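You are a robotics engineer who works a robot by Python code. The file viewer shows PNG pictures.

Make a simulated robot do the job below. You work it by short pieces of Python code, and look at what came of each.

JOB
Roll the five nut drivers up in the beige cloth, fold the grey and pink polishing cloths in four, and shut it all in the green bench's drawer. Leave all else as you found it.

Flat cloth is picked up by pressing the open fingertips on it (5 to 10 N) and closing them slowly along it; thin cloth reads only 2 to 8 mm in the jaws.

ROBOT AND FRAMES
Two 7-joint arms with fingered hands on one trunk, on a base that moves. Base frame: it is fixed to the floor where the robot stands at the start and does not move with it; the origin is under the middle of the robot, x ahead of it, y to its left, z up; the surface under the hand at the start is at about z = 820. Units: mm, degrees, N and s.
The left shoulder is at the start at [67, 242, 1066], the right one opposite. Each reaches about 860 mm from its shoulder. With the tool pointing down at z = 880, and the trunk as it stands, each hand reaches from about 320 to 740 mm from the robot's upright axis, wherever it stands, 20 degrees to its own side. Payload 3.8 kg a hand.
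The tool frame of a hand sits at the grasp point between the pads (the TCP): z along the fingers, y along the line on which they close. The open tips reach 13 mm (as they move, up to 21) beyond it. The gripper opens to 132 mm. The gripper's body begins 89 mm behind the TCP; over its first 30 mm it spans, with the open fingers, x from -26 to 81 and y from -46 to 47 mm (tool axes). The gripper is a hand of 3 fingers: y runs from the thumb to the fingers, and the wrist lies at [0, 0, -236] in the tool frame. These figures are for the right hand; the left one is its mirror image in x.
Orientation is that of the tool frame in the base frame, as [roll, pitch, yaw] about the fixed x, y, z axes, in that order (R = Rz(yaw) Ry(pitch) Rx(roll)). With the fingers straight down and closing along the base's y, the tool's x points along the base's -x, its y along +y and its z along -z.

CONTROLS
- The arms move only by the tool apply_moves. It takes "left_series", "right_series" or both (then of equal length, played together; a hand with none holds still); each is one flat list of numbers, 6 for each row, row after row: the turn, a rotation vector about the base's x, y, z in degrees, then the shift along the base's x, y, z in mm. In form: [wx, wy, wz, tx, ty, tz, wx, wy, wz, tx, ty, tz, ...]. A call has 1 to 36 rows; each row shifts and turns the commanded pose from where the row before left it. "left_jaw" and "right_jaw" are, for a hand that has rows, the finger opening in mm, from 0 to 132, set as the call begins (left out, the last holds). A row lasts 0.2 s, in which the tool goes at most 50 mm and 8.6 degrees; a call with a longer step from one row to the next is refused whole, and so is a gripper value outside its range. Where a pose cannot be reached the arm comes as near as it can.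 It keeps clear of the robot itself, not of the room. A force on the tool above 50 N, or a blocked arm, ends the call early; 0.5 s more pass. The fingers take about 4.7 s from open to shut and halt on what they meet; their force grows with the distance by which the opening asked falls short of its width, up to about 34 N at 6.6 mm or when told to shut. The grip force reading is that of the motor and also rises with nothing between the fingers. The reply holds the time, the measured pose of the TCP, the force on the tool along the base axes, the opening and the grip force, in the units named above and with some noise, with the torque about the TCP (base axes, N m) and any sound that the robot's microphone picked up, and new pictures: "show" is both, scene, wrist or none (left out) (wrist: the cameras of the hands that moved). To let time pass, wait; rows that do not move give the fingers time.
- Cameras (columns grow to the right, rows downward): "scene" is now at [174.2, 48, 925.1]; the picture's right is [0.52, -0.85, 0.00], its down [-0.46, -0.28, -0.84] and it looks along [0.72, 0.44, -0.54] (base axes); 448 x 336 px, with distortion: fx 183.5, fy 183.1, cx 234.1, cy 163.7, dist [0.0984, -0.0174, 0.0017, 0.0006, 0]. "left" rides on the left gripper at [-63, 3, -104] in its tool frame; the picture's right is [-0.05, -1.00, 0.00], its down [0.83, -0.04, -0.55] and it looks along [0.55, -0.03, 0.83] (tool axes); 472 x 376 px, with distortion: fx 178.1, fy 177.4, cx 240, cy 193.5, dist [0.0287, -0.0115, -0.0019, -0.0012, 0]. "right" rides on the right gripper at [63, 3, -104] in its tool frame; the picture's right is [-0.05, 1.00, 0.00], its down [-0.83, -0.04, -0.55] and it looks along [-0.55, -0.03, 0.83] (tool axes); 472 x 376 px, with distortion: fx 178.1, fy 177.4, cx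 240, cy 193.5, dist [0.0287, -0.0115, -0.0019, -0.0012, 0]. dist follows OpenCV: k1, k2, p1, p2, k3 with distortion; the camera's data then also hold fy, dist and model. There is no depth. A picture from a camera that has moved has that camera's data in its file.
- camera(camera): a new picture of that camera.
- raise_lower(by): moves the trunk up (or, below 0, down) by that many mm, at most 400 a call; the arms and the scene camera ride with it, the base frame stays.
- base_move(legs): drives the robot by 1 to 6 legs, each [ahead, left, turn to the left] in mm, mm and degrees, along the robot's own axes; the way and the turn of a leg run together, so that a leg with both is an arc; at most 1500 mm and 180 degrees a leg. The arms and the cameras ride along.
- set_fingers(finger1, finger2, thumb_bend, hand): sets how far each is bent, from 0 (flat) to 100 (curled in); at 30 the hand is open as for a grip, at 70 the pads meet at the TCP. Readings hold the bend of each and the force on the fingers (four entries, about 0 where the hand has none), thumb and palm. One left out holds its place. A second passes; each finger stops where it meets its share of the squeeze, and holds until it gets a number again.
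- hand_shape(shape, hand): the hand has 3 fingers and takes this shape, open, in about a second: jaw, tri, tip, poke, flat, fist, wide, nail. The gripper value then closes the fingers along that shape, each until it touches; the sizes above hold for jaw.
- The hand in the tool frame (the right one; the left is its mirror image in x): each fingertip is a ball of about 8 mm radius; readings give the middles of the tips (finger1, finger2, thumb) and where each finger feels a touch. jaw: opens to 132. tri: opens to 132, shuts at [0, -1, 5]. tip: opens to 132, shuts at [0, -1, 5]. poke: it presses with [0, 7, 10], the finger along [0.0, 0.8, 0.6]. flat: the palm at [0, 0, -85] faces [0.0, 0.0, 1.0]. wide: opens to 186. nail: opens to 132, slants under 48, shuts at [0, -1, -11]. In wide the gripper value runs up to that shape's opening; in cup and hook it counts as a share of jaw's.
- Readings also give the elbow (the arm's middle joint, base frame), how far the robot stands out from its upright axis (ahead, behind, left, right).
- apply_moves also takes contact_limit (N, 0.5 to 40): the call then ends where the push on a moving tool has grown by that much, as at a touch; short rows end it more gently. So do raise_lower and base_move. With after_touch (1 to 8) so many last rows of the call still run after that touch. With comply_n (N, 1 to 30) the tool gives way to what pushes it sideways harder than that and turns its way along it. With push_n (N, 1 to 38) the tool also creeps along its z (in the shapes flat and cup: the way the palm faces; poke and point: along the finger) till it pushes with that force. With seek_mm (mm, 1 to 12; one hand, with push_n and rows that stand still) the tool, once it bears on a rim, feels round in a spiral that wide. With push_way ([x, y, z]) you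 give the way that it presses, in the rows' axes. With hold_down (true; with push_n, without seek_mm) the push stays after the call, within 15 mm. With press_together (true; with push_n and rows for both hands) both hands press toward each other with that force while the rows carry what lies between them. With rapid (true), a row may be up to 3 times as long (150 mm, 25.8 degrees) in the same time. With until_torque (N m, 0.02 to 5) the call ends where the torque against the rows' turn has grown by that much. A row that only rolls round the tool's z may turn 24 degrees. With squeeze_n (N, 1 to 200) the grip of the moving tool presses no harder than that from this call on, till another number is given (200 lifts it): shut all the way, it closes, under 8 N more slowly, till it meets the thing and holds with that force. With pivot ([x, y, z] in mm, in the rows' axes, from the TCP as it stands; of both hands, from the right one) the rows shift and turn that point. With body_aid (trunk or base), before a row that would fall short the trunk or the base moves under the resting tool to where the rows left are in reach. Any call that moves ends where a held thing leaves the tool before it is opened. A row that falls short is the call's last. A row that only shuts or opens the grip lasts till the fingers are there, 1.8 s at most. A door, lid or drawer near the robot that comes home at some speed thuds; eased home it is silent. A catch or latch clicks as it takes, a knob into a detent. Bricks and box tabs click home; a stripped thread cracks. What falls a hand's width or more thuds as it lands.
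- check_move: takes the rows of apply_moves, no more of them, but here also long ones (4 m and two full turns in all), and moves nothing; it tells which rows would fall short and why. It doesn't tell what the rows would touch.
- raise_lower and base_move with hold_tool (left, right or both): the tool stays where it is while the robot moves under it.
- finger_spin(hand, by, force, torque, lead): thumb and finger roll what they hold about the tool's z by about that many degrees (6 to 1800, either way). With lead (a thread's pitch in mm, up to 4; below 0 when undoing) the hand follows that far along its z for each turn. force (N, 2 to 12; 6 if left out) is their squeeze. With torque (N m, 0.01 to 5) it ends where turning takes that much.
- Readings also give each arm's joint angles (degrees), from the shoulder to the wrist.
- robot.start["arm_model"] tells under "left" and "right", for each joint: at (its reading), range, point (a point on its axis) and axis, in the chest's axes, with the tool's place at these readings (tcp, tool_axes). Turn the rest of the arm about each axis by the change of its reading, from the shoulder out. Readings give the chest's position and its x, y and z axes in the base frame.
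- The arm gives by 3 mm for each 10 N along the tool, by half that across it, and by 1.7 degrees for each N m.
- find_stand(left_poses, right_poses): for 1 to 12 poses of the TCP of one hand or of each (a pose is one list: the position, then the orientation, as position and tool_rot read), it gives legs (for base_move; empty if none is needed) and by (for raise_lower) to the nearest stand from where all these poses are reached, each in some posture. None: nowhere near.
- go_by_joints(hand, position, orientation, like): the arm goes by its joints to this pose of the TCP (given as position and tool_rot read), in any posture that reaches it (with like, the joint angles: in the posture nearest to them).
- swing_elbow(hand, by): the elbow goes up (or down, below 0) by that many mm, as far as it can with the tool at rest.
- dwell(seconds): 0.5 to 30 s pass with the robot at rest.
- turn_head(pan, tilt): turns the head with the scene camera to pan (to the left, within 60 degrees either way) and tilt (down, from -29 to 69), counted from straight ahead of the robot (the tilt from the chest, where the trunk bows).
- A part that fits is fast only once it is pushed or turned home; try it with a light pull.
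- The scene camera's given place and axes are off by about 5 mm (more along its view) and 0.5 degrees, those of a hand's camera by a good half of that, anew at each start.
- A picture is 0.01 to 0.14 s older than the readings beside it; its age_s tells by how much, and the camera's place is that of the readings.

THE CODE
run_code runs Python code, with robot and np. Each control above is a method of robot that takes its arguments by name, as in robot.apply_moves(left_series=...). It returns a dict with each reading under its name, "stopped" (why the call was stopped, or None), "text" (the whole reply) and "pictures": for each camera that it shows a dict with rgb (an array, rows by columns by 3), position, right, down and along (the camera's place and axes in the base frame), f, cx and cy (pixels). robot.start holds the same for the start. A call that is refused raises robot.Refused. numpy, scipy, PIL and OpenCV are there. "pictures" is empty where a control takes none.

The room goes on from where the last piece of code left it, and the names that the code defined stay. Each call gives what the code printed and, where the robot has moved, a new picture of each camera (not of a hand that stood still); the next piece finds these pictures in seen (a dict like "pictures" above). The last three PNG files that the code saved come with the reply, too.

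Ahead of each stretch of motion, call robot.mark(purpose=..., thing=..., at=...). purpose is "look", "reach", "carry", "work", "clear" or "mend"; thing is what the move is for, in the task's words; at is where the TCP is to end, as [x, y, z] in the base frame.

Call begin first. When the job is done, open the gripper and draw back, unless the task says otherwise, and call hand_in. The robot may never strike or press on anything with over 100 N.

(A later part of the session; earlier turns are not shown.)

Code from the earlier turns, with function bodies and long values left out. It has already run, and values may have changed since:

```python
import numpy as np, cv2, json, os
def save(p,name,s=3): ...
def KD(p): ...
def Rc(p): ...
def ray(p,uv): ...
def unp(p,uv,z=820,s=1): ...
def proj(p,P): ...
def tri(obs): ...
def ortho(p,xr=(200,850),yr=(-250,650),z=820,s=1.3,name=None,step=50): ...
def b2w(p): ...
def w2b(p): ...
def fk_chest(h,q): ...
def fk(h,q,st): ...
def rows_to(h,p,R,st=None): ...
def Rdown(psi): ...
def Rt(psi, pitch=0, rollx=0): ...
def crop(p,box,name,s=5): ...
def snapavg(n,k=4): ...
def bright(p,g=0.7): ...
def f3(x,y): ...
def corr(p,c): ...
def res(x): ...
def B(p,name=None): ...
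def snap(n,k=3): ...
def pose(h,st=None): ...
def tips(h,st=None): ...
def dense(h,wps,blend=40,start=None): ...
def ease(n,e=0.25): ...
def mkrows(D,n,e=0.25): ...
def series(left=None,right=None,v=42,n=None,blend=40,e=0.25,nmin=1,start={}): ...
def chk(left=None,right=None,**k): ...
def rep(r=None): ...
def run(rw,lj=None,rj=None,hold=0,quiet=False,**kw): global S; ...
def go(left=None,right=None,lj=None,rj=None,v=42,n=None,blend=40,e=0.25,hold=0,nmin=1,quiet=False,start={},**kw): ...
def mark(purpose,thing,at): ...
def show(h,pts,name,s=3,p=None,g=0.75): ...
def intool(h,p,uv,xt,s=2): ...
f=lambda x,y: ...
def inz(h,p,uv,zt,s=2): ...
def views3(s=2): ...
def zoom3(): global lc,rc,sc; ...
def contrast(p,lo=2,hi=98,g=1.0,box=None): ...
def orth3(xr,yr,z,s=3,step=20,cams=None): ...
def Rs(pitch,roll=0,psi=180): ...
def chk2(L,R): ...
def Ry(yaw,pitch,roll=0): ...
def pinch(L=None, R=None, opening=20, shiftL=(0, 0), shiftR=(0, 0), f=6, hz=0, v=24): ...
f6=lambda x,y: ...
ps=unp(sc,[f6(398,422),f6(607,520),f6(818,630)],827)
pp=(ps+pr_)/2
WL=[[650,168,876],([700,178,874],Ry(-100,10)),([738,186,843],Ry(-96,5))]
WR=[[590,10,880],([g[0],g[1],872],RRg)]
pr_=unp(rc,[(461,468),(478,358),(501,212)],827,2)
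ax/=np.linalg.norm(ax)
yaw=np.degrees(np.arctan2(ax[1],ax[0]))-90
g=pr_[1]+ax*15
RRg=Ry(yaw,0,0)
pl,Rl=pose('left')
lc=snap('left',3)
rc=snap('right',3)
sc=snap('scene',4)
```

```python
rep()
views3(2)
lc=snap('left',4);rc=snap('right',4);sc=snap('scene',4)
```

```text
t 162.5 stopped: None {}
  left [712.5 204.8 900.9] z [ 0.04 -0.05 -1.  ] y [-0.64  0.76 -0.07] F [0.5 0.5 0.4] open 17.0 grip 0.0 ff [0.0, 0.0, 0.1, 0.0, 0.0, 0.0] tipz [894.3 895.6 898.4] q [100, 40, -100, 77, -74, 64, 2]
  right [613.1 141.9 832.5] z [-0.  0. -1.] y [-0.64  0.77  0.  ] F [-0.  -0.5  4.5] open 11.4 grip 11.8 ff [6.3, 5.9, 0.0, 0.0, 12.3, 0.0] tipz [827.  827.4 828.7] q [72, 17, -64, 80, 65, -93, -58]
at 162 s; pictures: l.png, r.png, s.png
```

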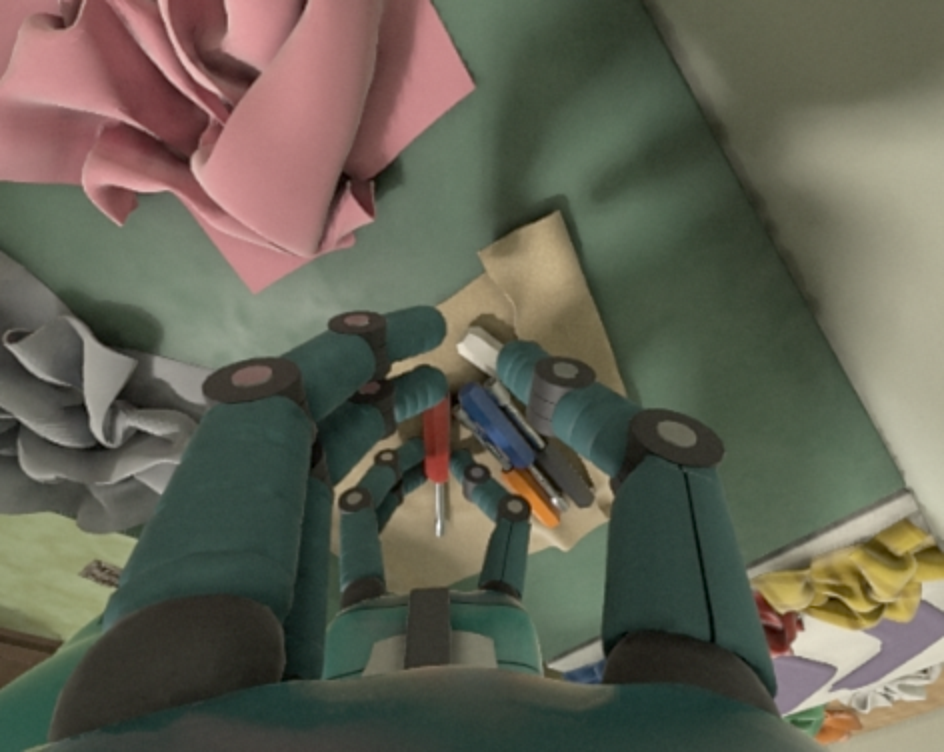

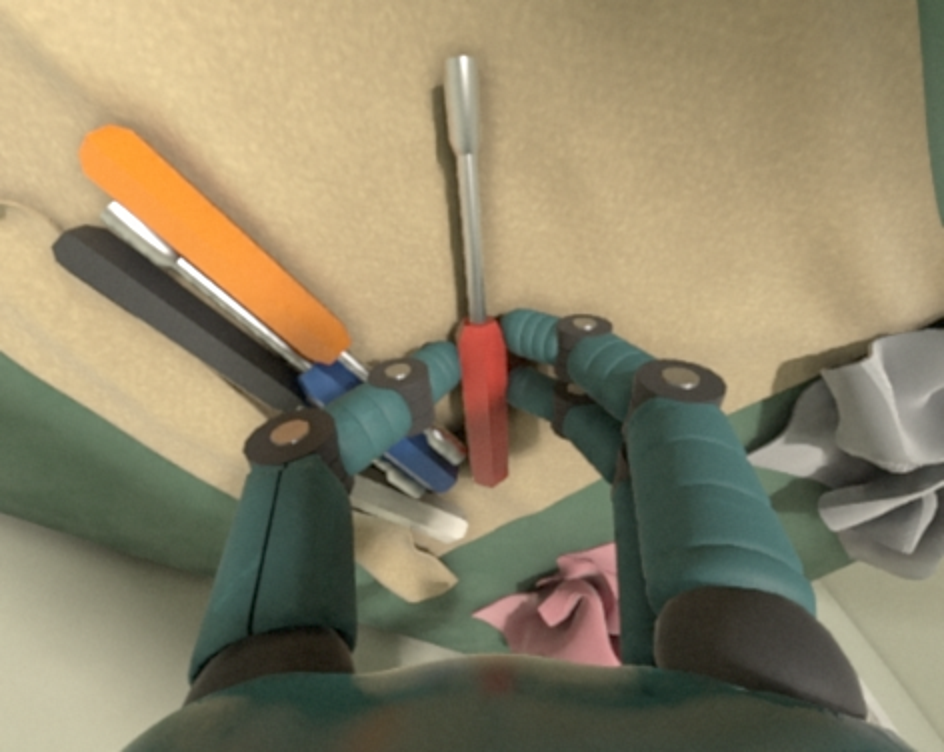

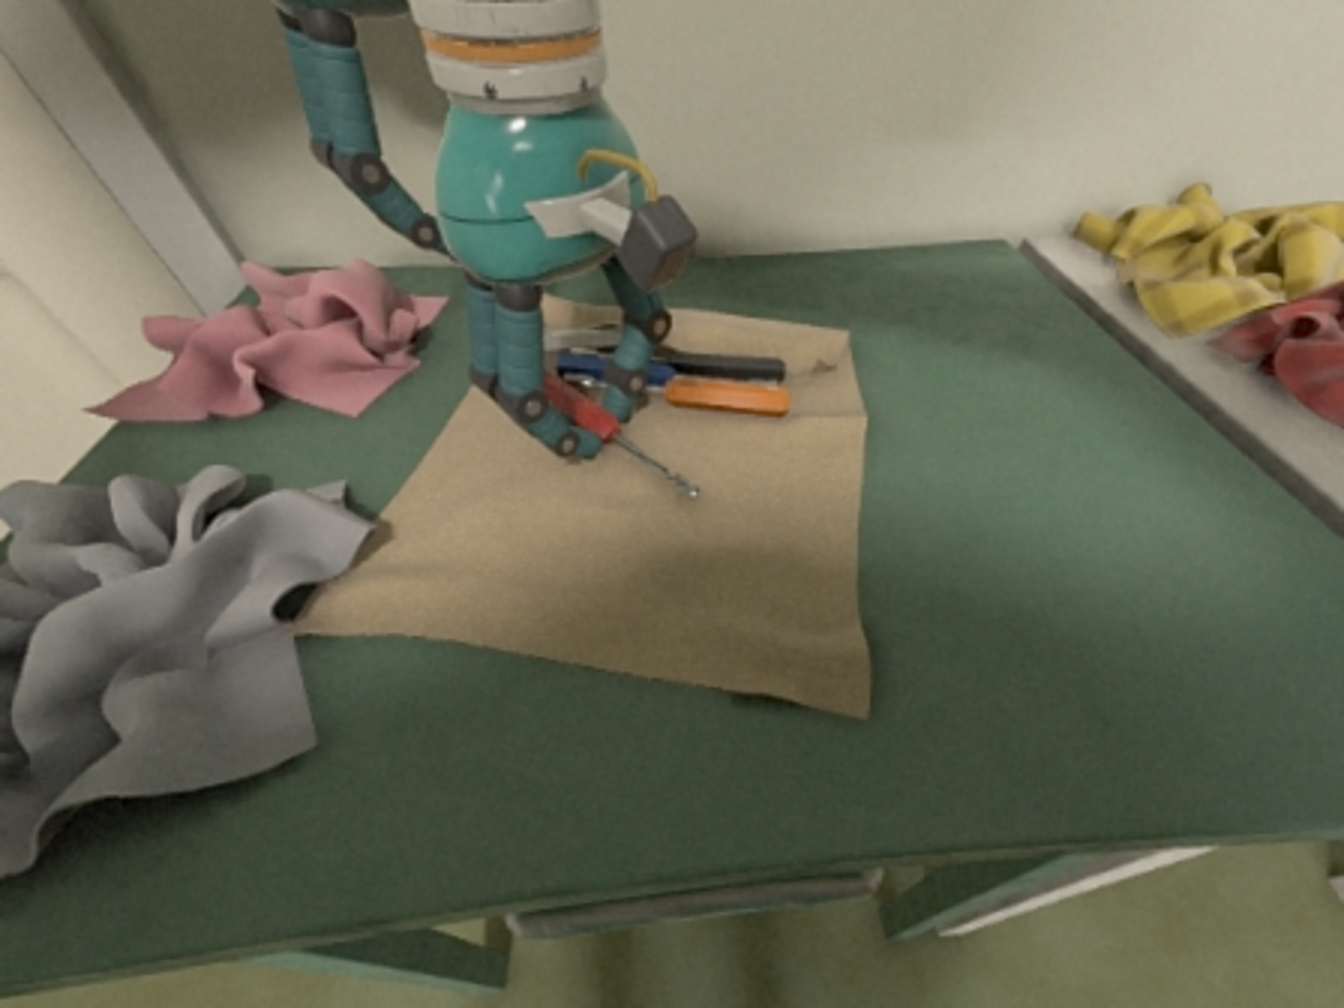

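```python
orth3((390,850),(-220,420),821,s=1.8,step=50)
```

```text
at 162 s; pictures: o_l.png, o_r.png, o_s.png
```

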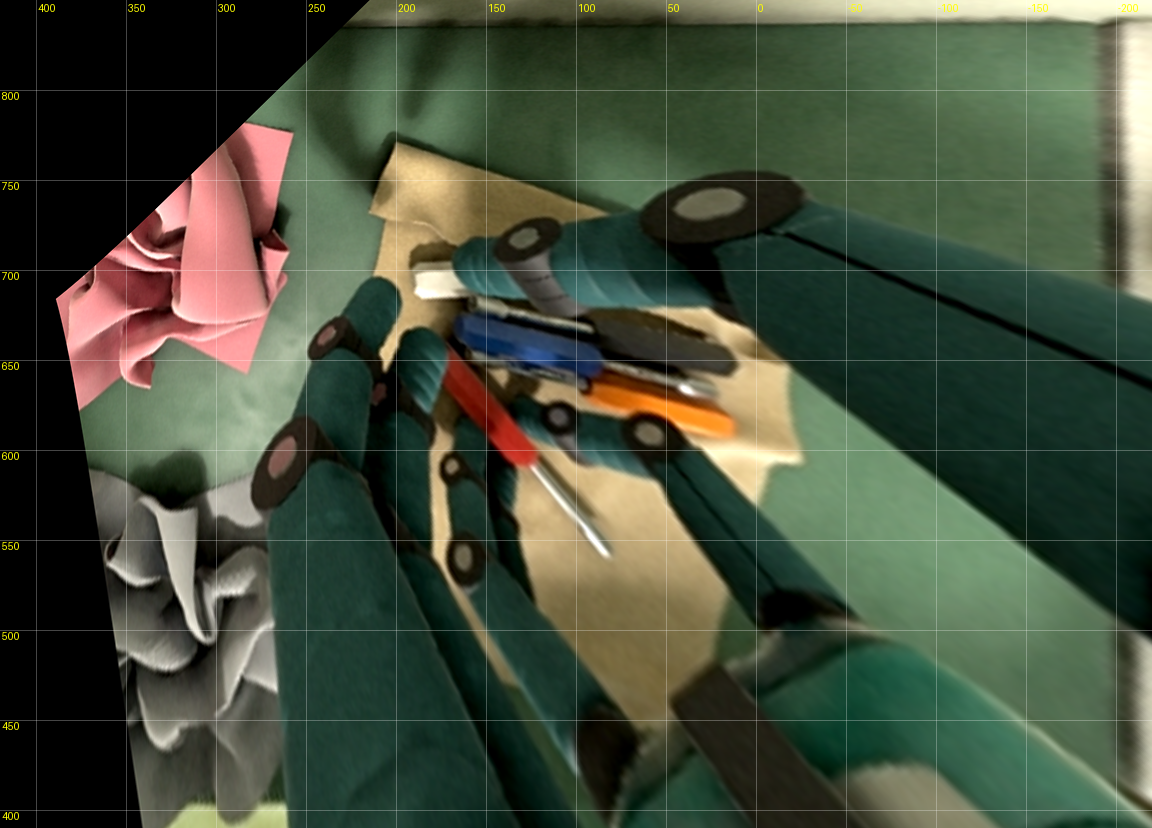

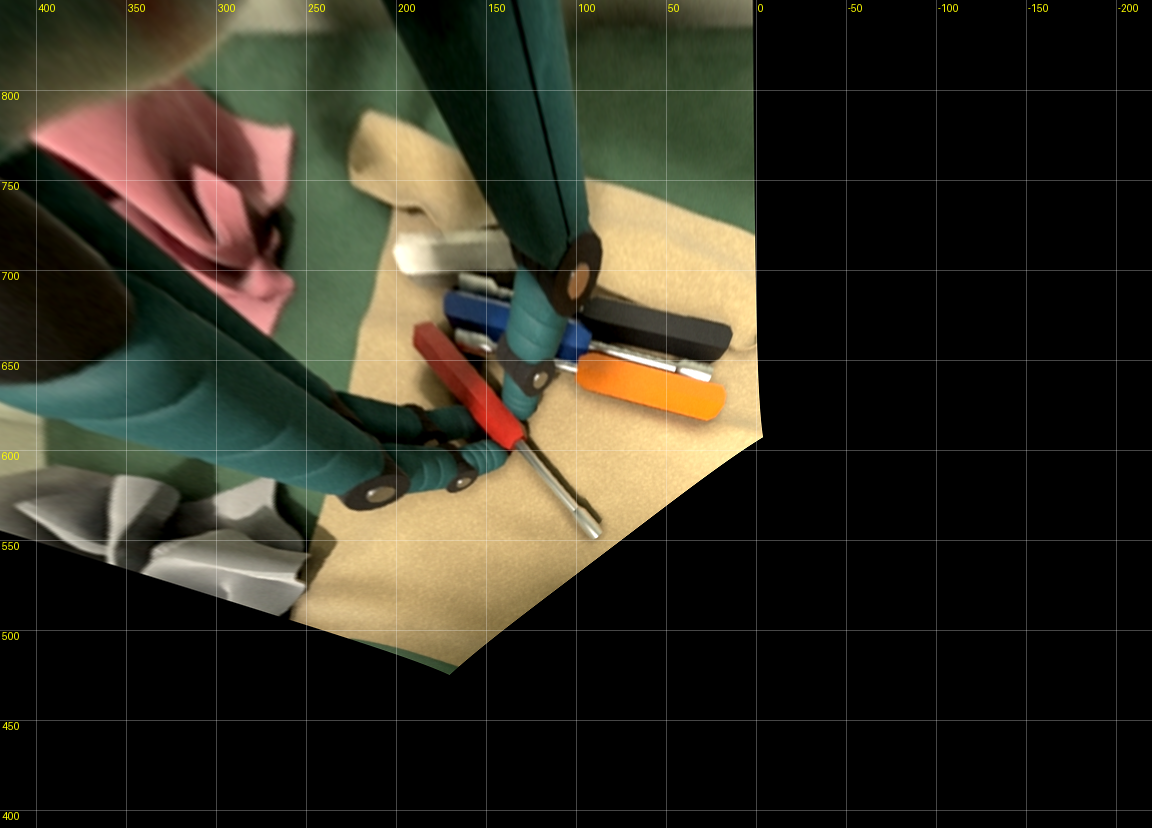

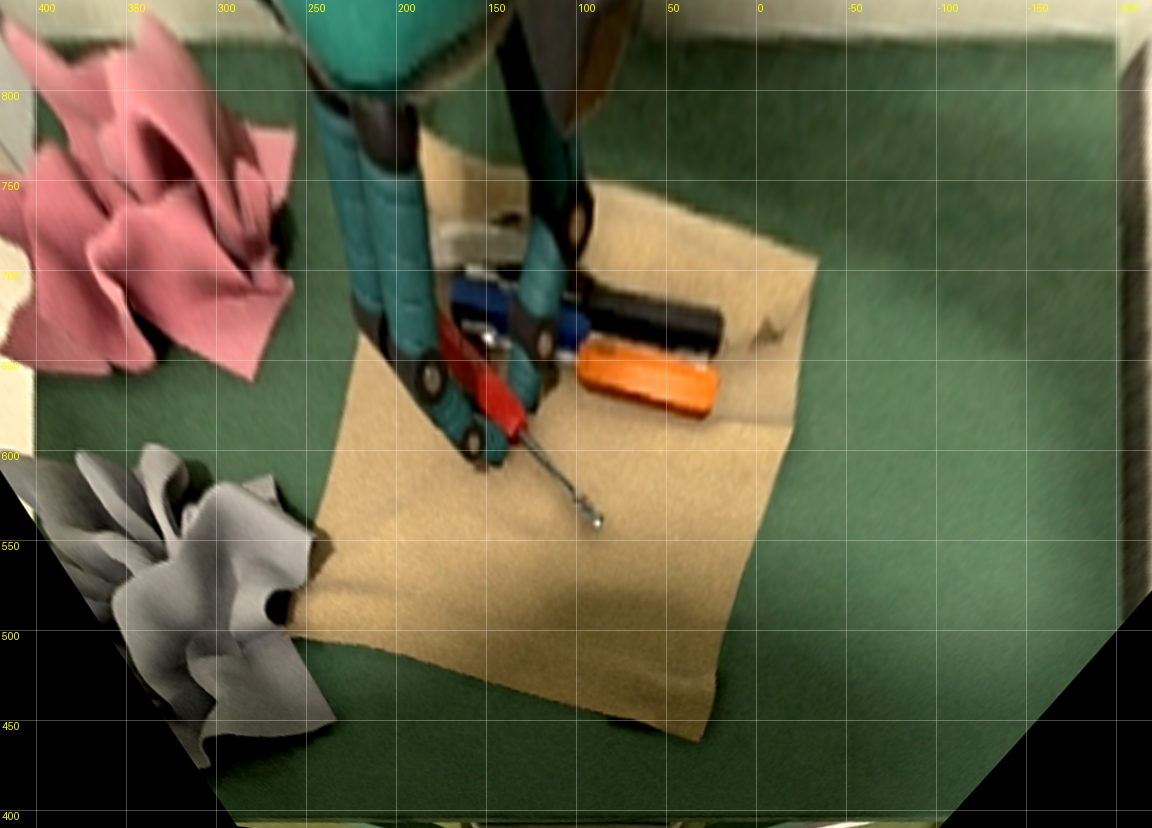

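```python
crop(bright(lc,.7),(190,90,330,290),'l.png',5);crop(bright(rc,.7),(0,50,290,320),'r.png',4);crop(bright(sc,.7),(150,85,310,175),'s.png',8)
```

```text
at 162 s; pictures: l.png, r.png, s.png
```

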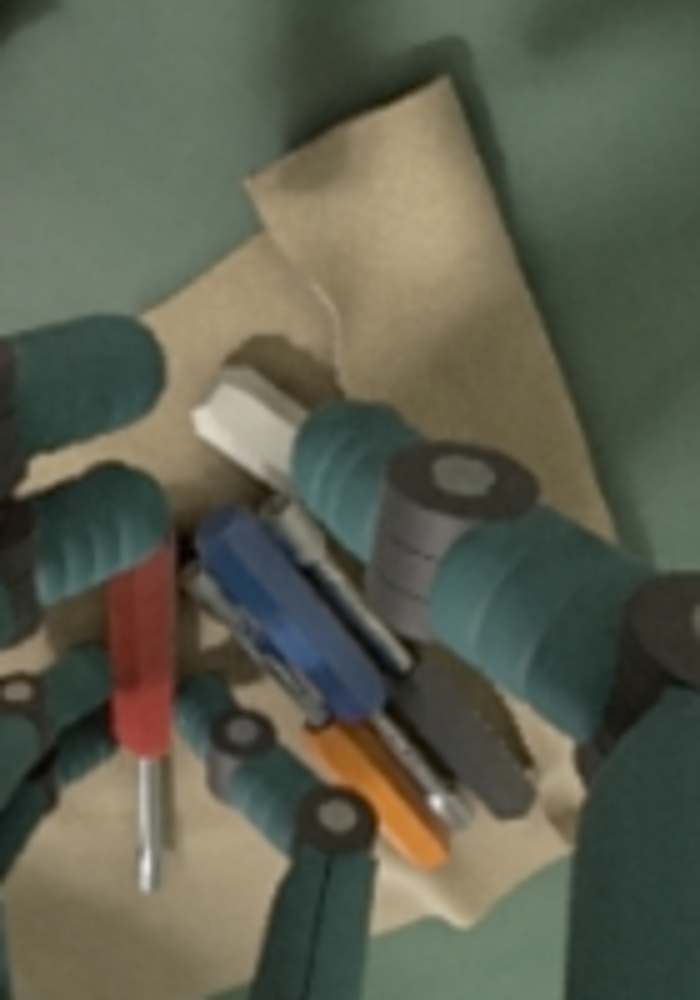

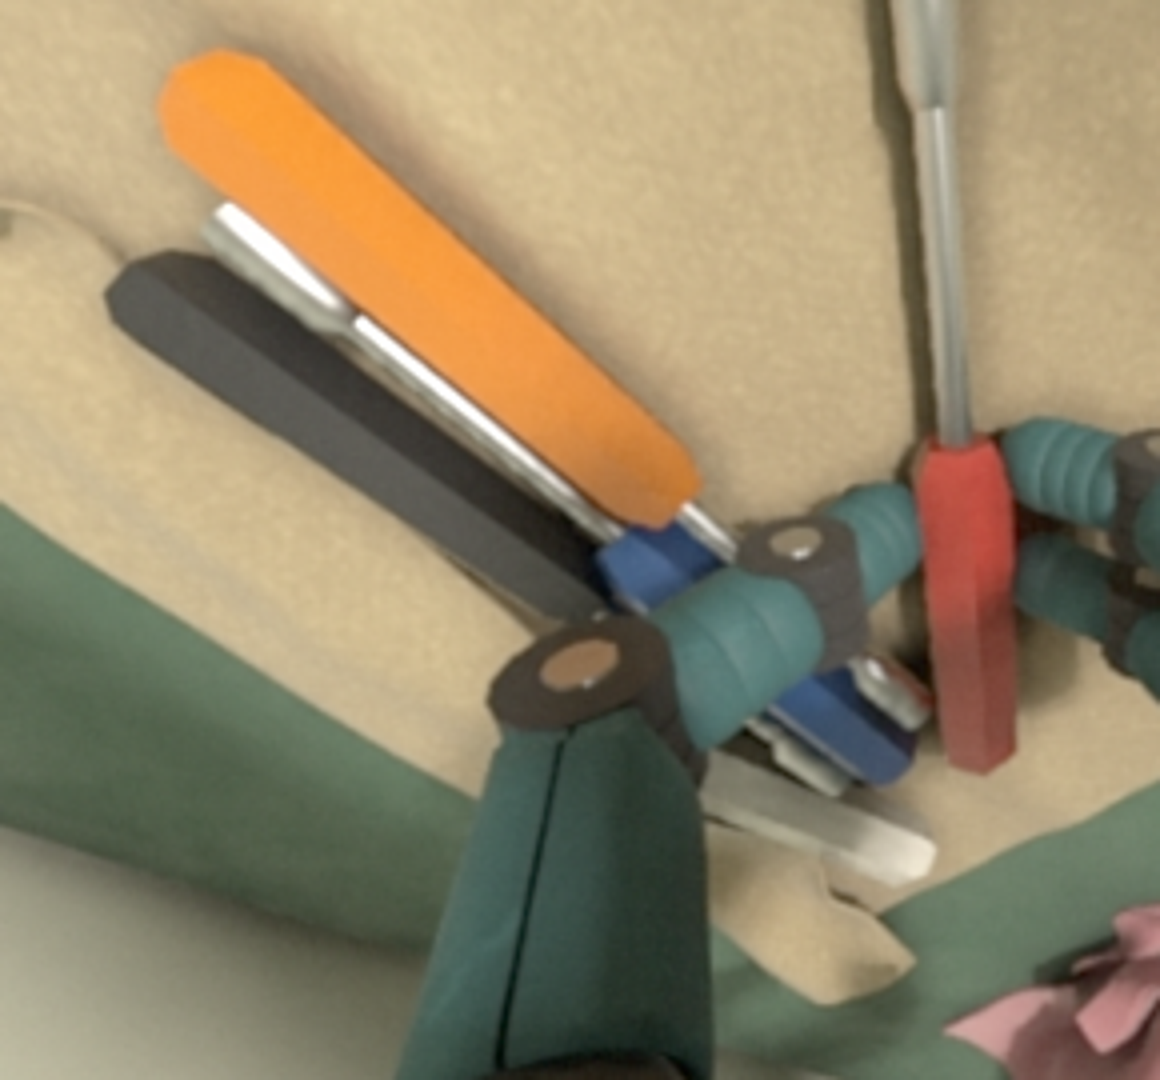

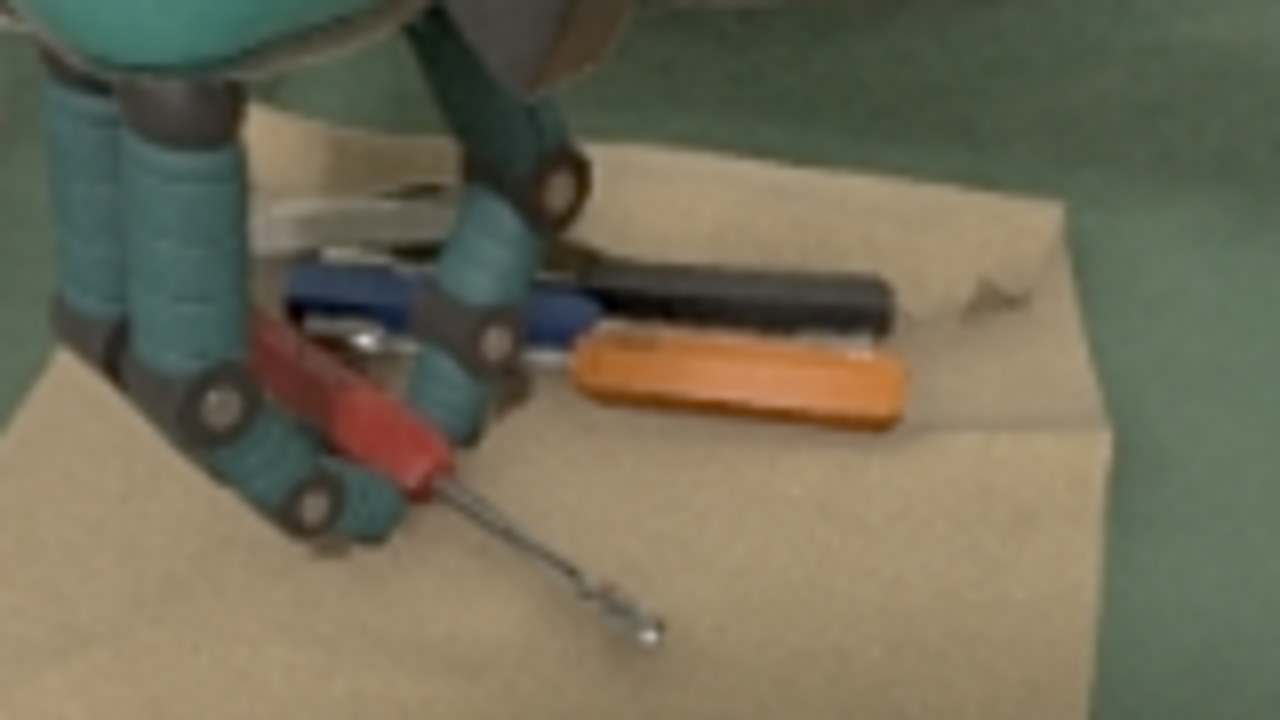

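```python
def Lp(x,y): return (lc,(190+(x+.5)/5-.5,90+(y+.5)/5-.5),1)
def Rp(x,y): return (rc,((x+.5)/4-.5,50+(y+.5)/4-.5),1)
def Sp(x,y): return (sc,(150+(x+.5)/8-.5,85+(y+.5)/8-.5),1)
for n,o in dict(corner=[Lp(245,182),Rp(914,962)],fold=[Lp(447,75),Rp(822,1003)],wend=[Lp(215,392),Rp(920,862)],kink=[Lp(330,300),Rp(822,862)],
   blueend=[Lp(218,525),Rp(895,765)],orend=[Lp(440,860),Rp(190,75),Sp(903,392)],blackend=[Lp(520,808),Rp(125,280),Sp(888,308)],blacksock=[Lp(272,505),Rp(842,785)],
   bluesock=[Lp(462,822),Rp(215,215)],orsock=[Lp(195,578),Rp(925,715)],redend=[Rp(985,755),Lp(150,520)],redsock=[Lp(150,888),Sp(655,632)],
   curl=[Lp(565,820),Sp(985,300),Rp(5,222)],ridgeR=[Lp(467,925),Sp(1110,432)]).items():
    X,e=tri(o); print(n,X.round(1),np.round(e,1))
for n,q in dict(foldR=Sp(1063,205),curlR=Sp(1030,295)).items():
    for z in(820,826,832): print(n,z,unp(q[0],q[1],z).round(1))
```

```text
corner [733.9 216.1 830.3] [0.9 0.9]
fold [769.4 204.6 831.5] [1.7 1.7]
wend [697.5 191.6 828.6] [0.3 0.3]
kink [727.4 181.2 816.1] [2.5 2.5]
blueend [672.1 167.2 827.9] [0.8 0.8]
orend [620.8  25.7 829.1] [0.6 0.5 0.5]
blackend [653.3  22.9 828.6] [1.  1.3 0.4]
blacksock [684.7 161.2 828. ] [1. 1.]
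bluesock [636.7  30.7 827.3] [1. 1.]
orsock [656.  162.2 828.2] [0.7 0.7]
redend [660.4 181.1 825.8] [1.4 1.4]
redsock [552.6  88.5 828.9] [1. 1.]
curl [657.8   1.2 824.7] [1.4 2.9 2.3]
ridgeR [601.9 -14.5 828.6] [1.2 1.2]
foldR 820 [[705.9 -34.7 820. ]]
foldR 826 [[696.5 -30.9 826. ]]
foldR 832 [[687.  -27.2 832. ]]
curlR 820 [[666.8 -15.9 820. ]]
curlR 826 [[658.4 -12.7 826. ]]
curlR 832 [[650.   -9.5 832. ]]
at 162 s; pictures: none, as the robot has not moved
```

```python
ca,sa=np.cos(np.radians(14)),np.sin(np.radians(14))
def C(A,Bc,z): return [A*ca+Bc*sa,-A*sa+Bc*ca,z]
def toC(p): p=np.array(p,float); return np.c_[p[...,0]*ca-p[...,1]*sa,p[...,0]*sa+p[...,1]*ca,p[...,2]].squeeze()
print(unp(lc,Lp(215,392)[1],828.5))
Rw=[([612,139,848],Ry(-46,2)),(C(572,263,851),Ry(-17,15)),(C(575.5,263,839),Ry(-15,18))]
Lw=[([702,213,866],Ry(-35,0)),[700,212,837]]
print(chk(Lw,Rw,v=14,blend=10))
mark('carry','red nut driver',C(575.5,263,839))
go(left=Lw,right=Rw,lj=0,v=14,blend=10,squeeze_n=12)
zoom3()
```

```text
[[697.31 191.85 828.5 ]]
every row is in reach
t 166.5 stopped: None {}
  left [700.4 211.4 836. ] z [-0.  0. -1.] y [-0.82  0.57  0.  ] F [0.5 0.3 0.8] open 0.0 grip 3.0 ff [0.1, 0.0, 0.1, 0.0, 0.0, 0.1] tipz [831.1 831.5 832.4] q [97, 35, -106, 73, -75, 61, 17]
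  right [622.2 116.  837.9] z [ 0.3  -0.07 -0.95] y [-0.92  0.26 -0.3 ] F [-0.2  0.2 -0.5] open 11.1 grip 11.9 ff [6.4, 6.0, 0.0, 0.1, 12.7, 0.0] tipz [828.3 828.8 838.5] q [76, 24, -75, 95, 54, -90, -78]
at 169 s; pictures: scene, right, left, l.png, r.png, s.png
```

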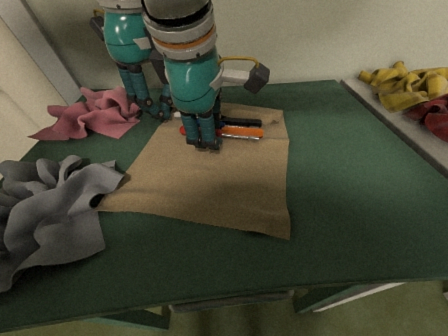

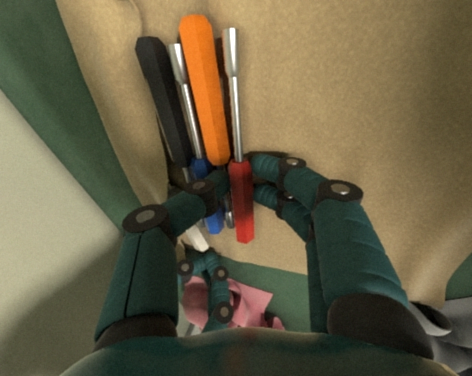

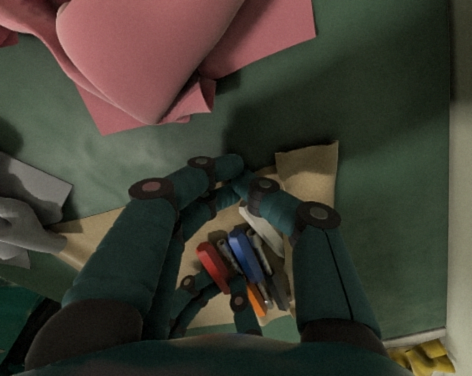

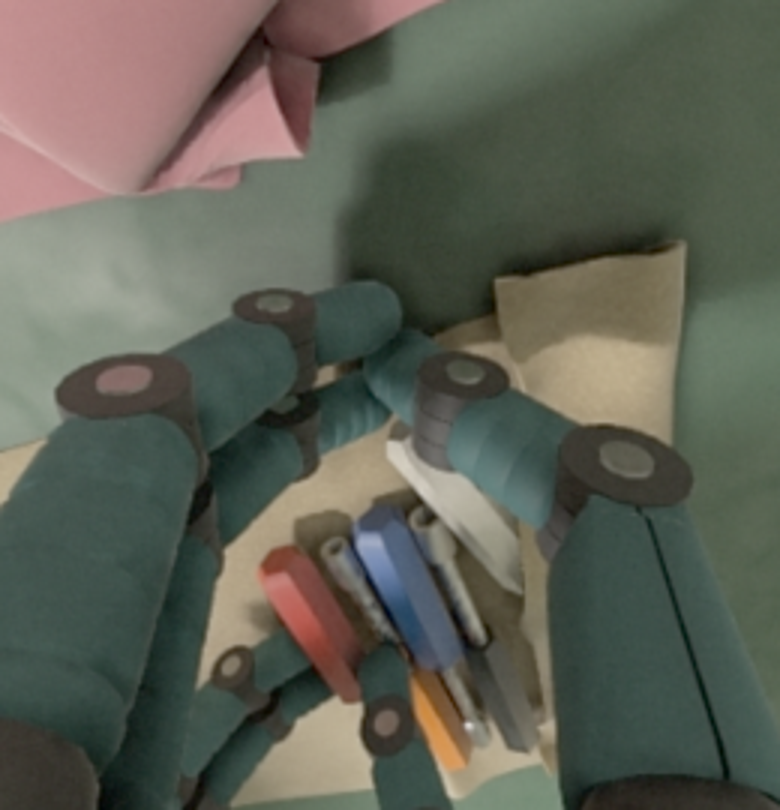

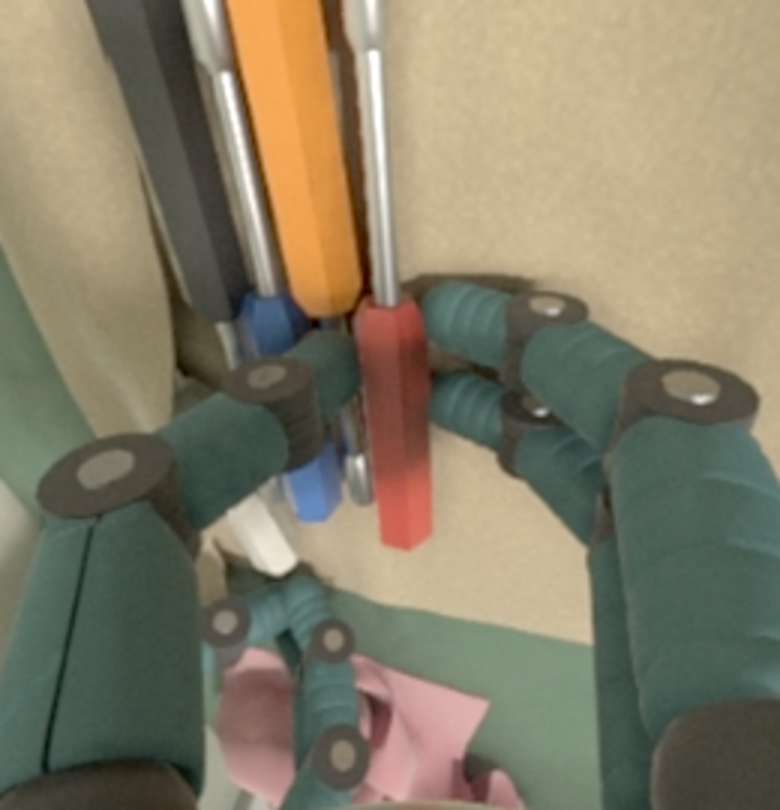

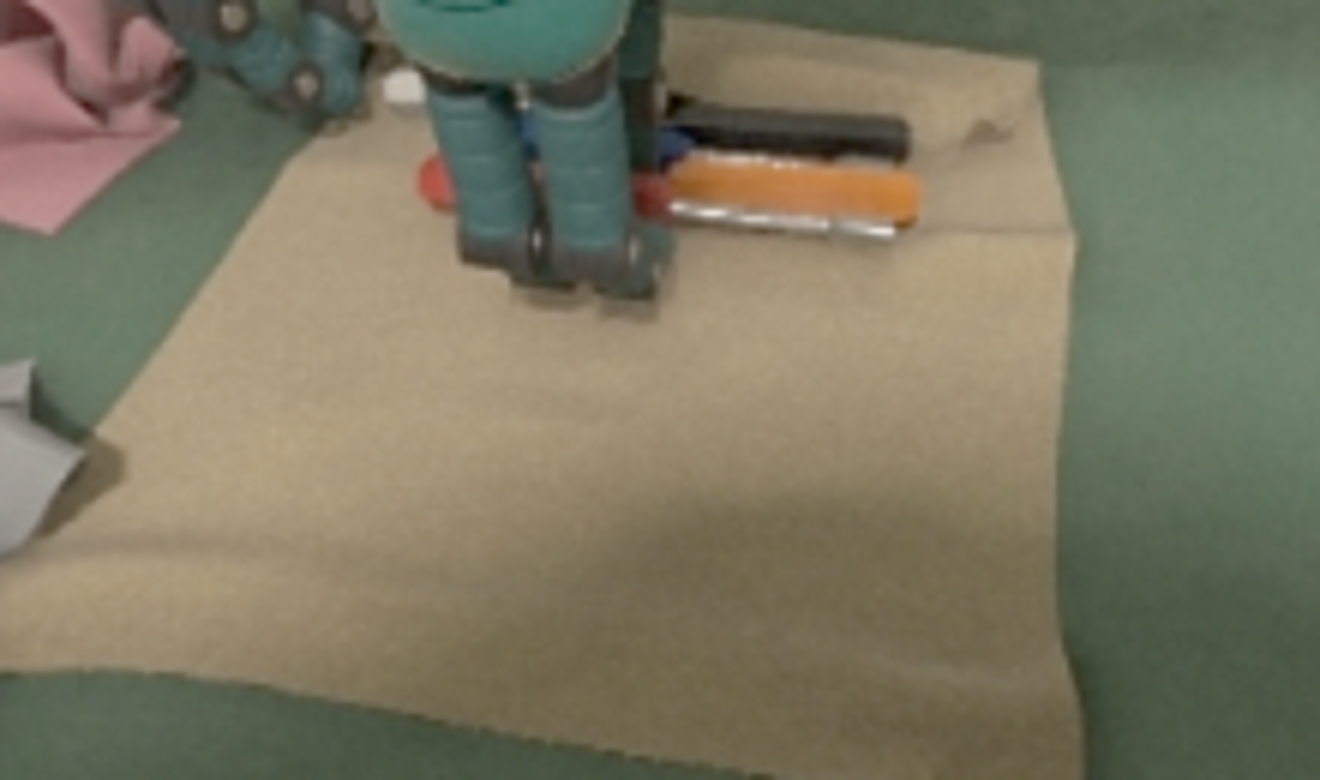

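```python
print(unp(lc,[(110+515/3,60+572/3),(110+402/3,60+440/3)],829).round(1), tips('left').round(1))
mark('work','white nut driver',[700,180,836])
go(left=[[699.5,180,836]],right=[pose('right')[0]+[0,0,0.01]],rj=21,v=7,hold=1)
zoom3()
```

```text
[[696.4 127.8 829. ]
 [693.5 191.  829. ]] [[703.9 222.5 831.1]
 [690.9 203.4 831.5]
 [705.2 208.5 832.4]]
t 171.5 stopped: None {}
  left [699.4 179.9 836.2] z [-0.  0. -1.] y [-0.82  0.58  0.  ] F [0.5 0.6 0.8] open 0.0 grip 3.1 ff [0.0, 0.1, 0.0, 0.0, 0.0, 0.0] tipz [831.3 831.7 832.6] q [97, 31, -105, 70, -74, 62, 19]
  right [622.  116.2 837.8] z [ 0.3  -0.07 -0.95] y [-0.92  0.26 -0.3 ] F [0.2 0.3 0. ] open 19.0 grip 0.2 ff [0.1, 0.0, 0.0, 0.0, 0.1, 0.0] tipz [826.6 826.7 838.8] q [76, 24, -75, 95, 54, -90, -78]
at 174 s; pictures: scene, right, left, l.png, r.png, s.png
```

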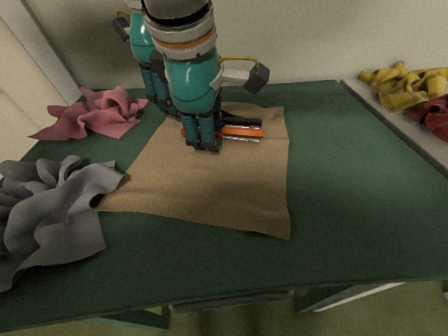

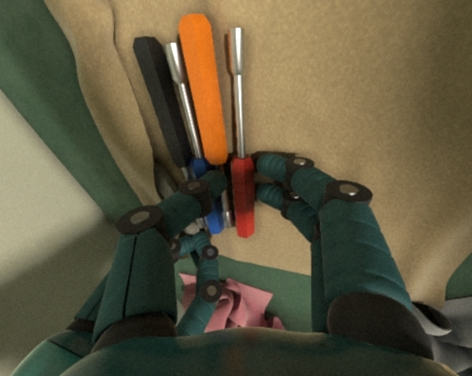

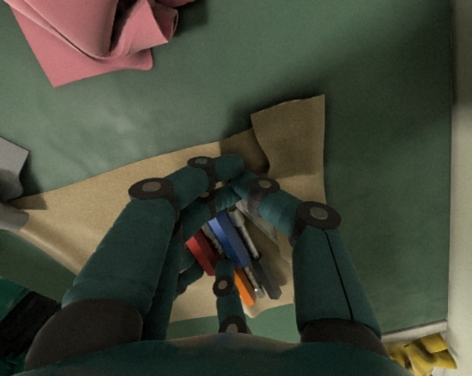

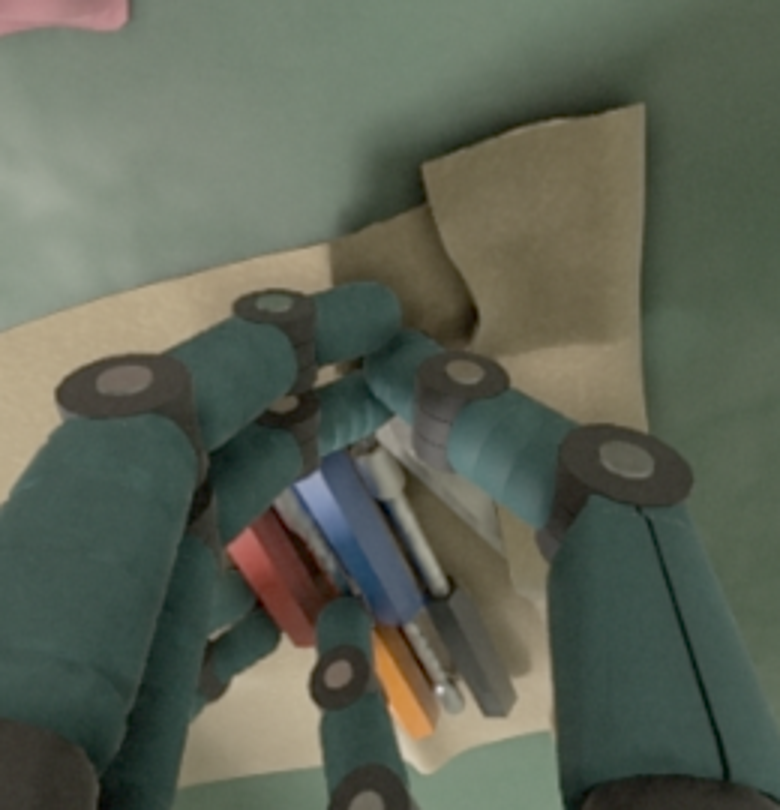

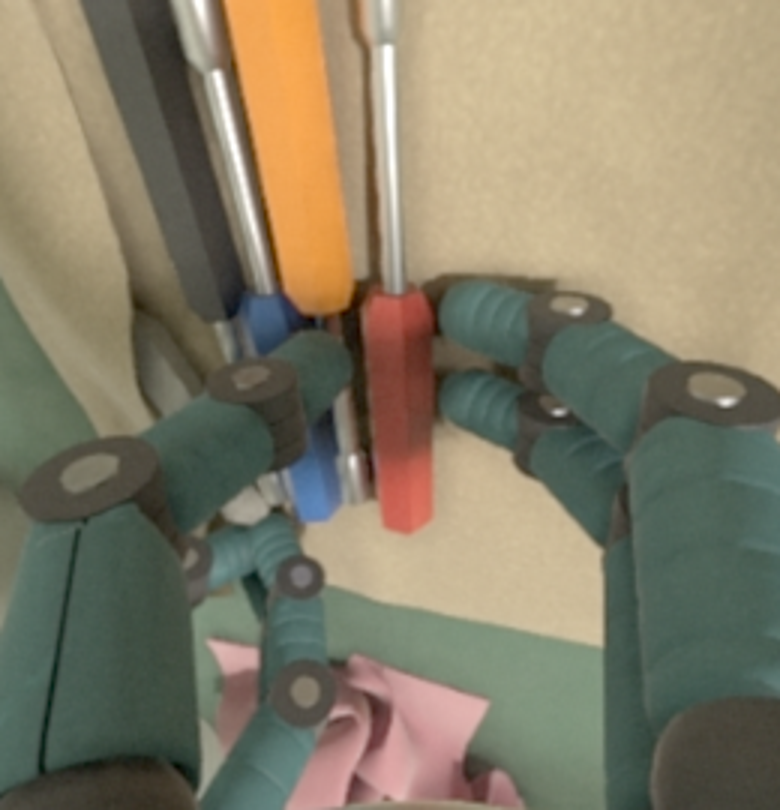

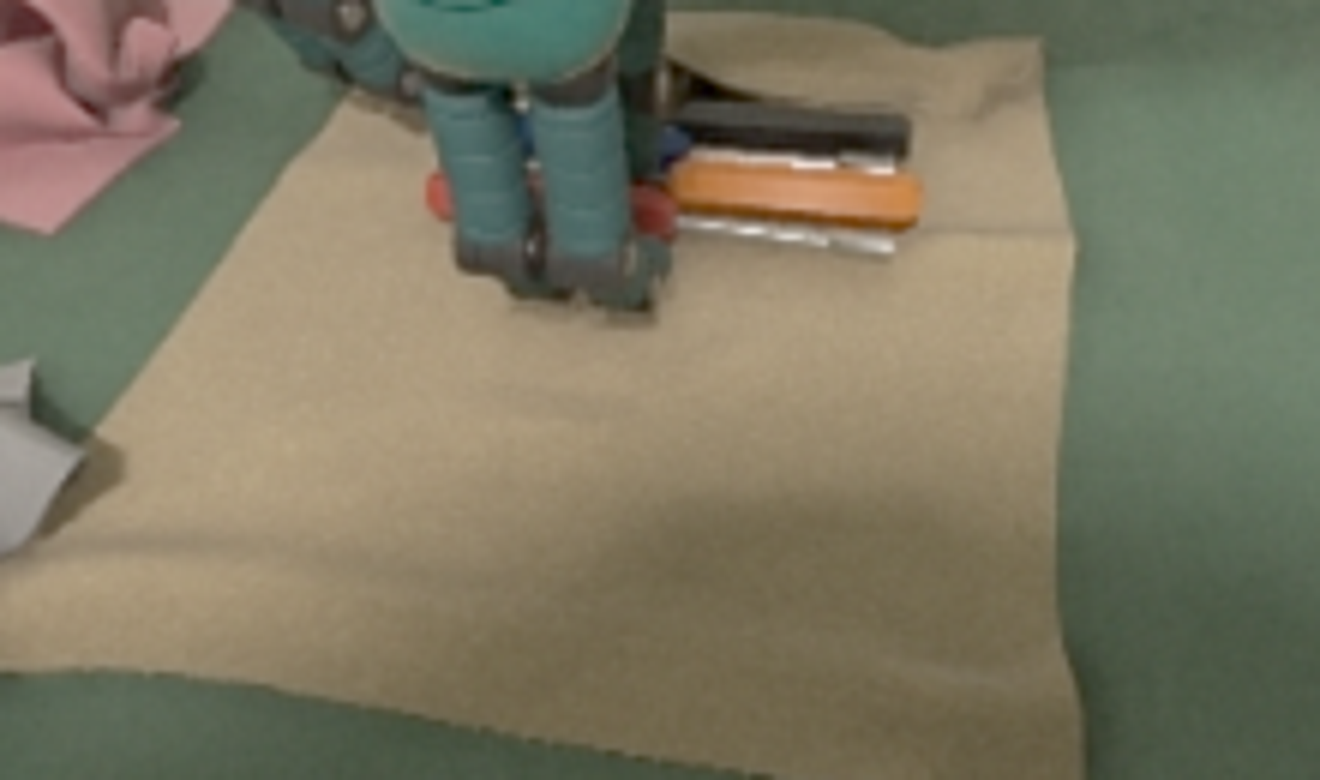

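```python
Rw=[[617,117,862],(C(610,215,890),Ry(-14,10)),(C(655,165,882),Ry(-14,4))]
Lw=[[699,186,858],(C(655,368,880),Ry(-14,4))]
print(chk(Lw,Rw,v=26,blend=20))
mark('reach','beige cloth',C(655,165,882))
go(left=Lw,right=Rw,lj=22,rj=24,v=26,blend=20)
lc=snap('left',4);rc=snap('right',4);sc=snap('scene',4)
crop(bright(lc,.6),(130,80,370,340),'l.png',4);crop(bright(rc,.6),(110,80,350,340),'r.png',4);crop(bright(sc,.6),(150,85,310,175),'s.png',8)
```

```text
every row is in reach
t 178.7 stopped: None {}
  left [725.  199.2 880.5] z [ 0.07 -0.01 -1.  ] y [-0.97  0.24 -0.07] F [0.6 0.  0.3] open 20.9 grip 0.1 ff [0.0, 0.1, 0.0, 0.1, 0.0, 0.1] tipz [874.5 873.  877.8] q [101, 36, -105, 72, -74, 61, 39]
  right [675.2   1.4 881.4] z [ 0.07 -0.02 -1.  ] y [-0.97  0.24 -0.07] F [-0.1  0.1 -0.5] open 21.8 grip 0.1 ff [0.0, 0.1, 0.1, 0.0, 0.0, 0.1] tipz [874.  874.3 878. ] q [75, 39, -64, 88, 73, -89, -104]
at 179 s; pictures: scene, right, left, l.png, r.png, s.png
```

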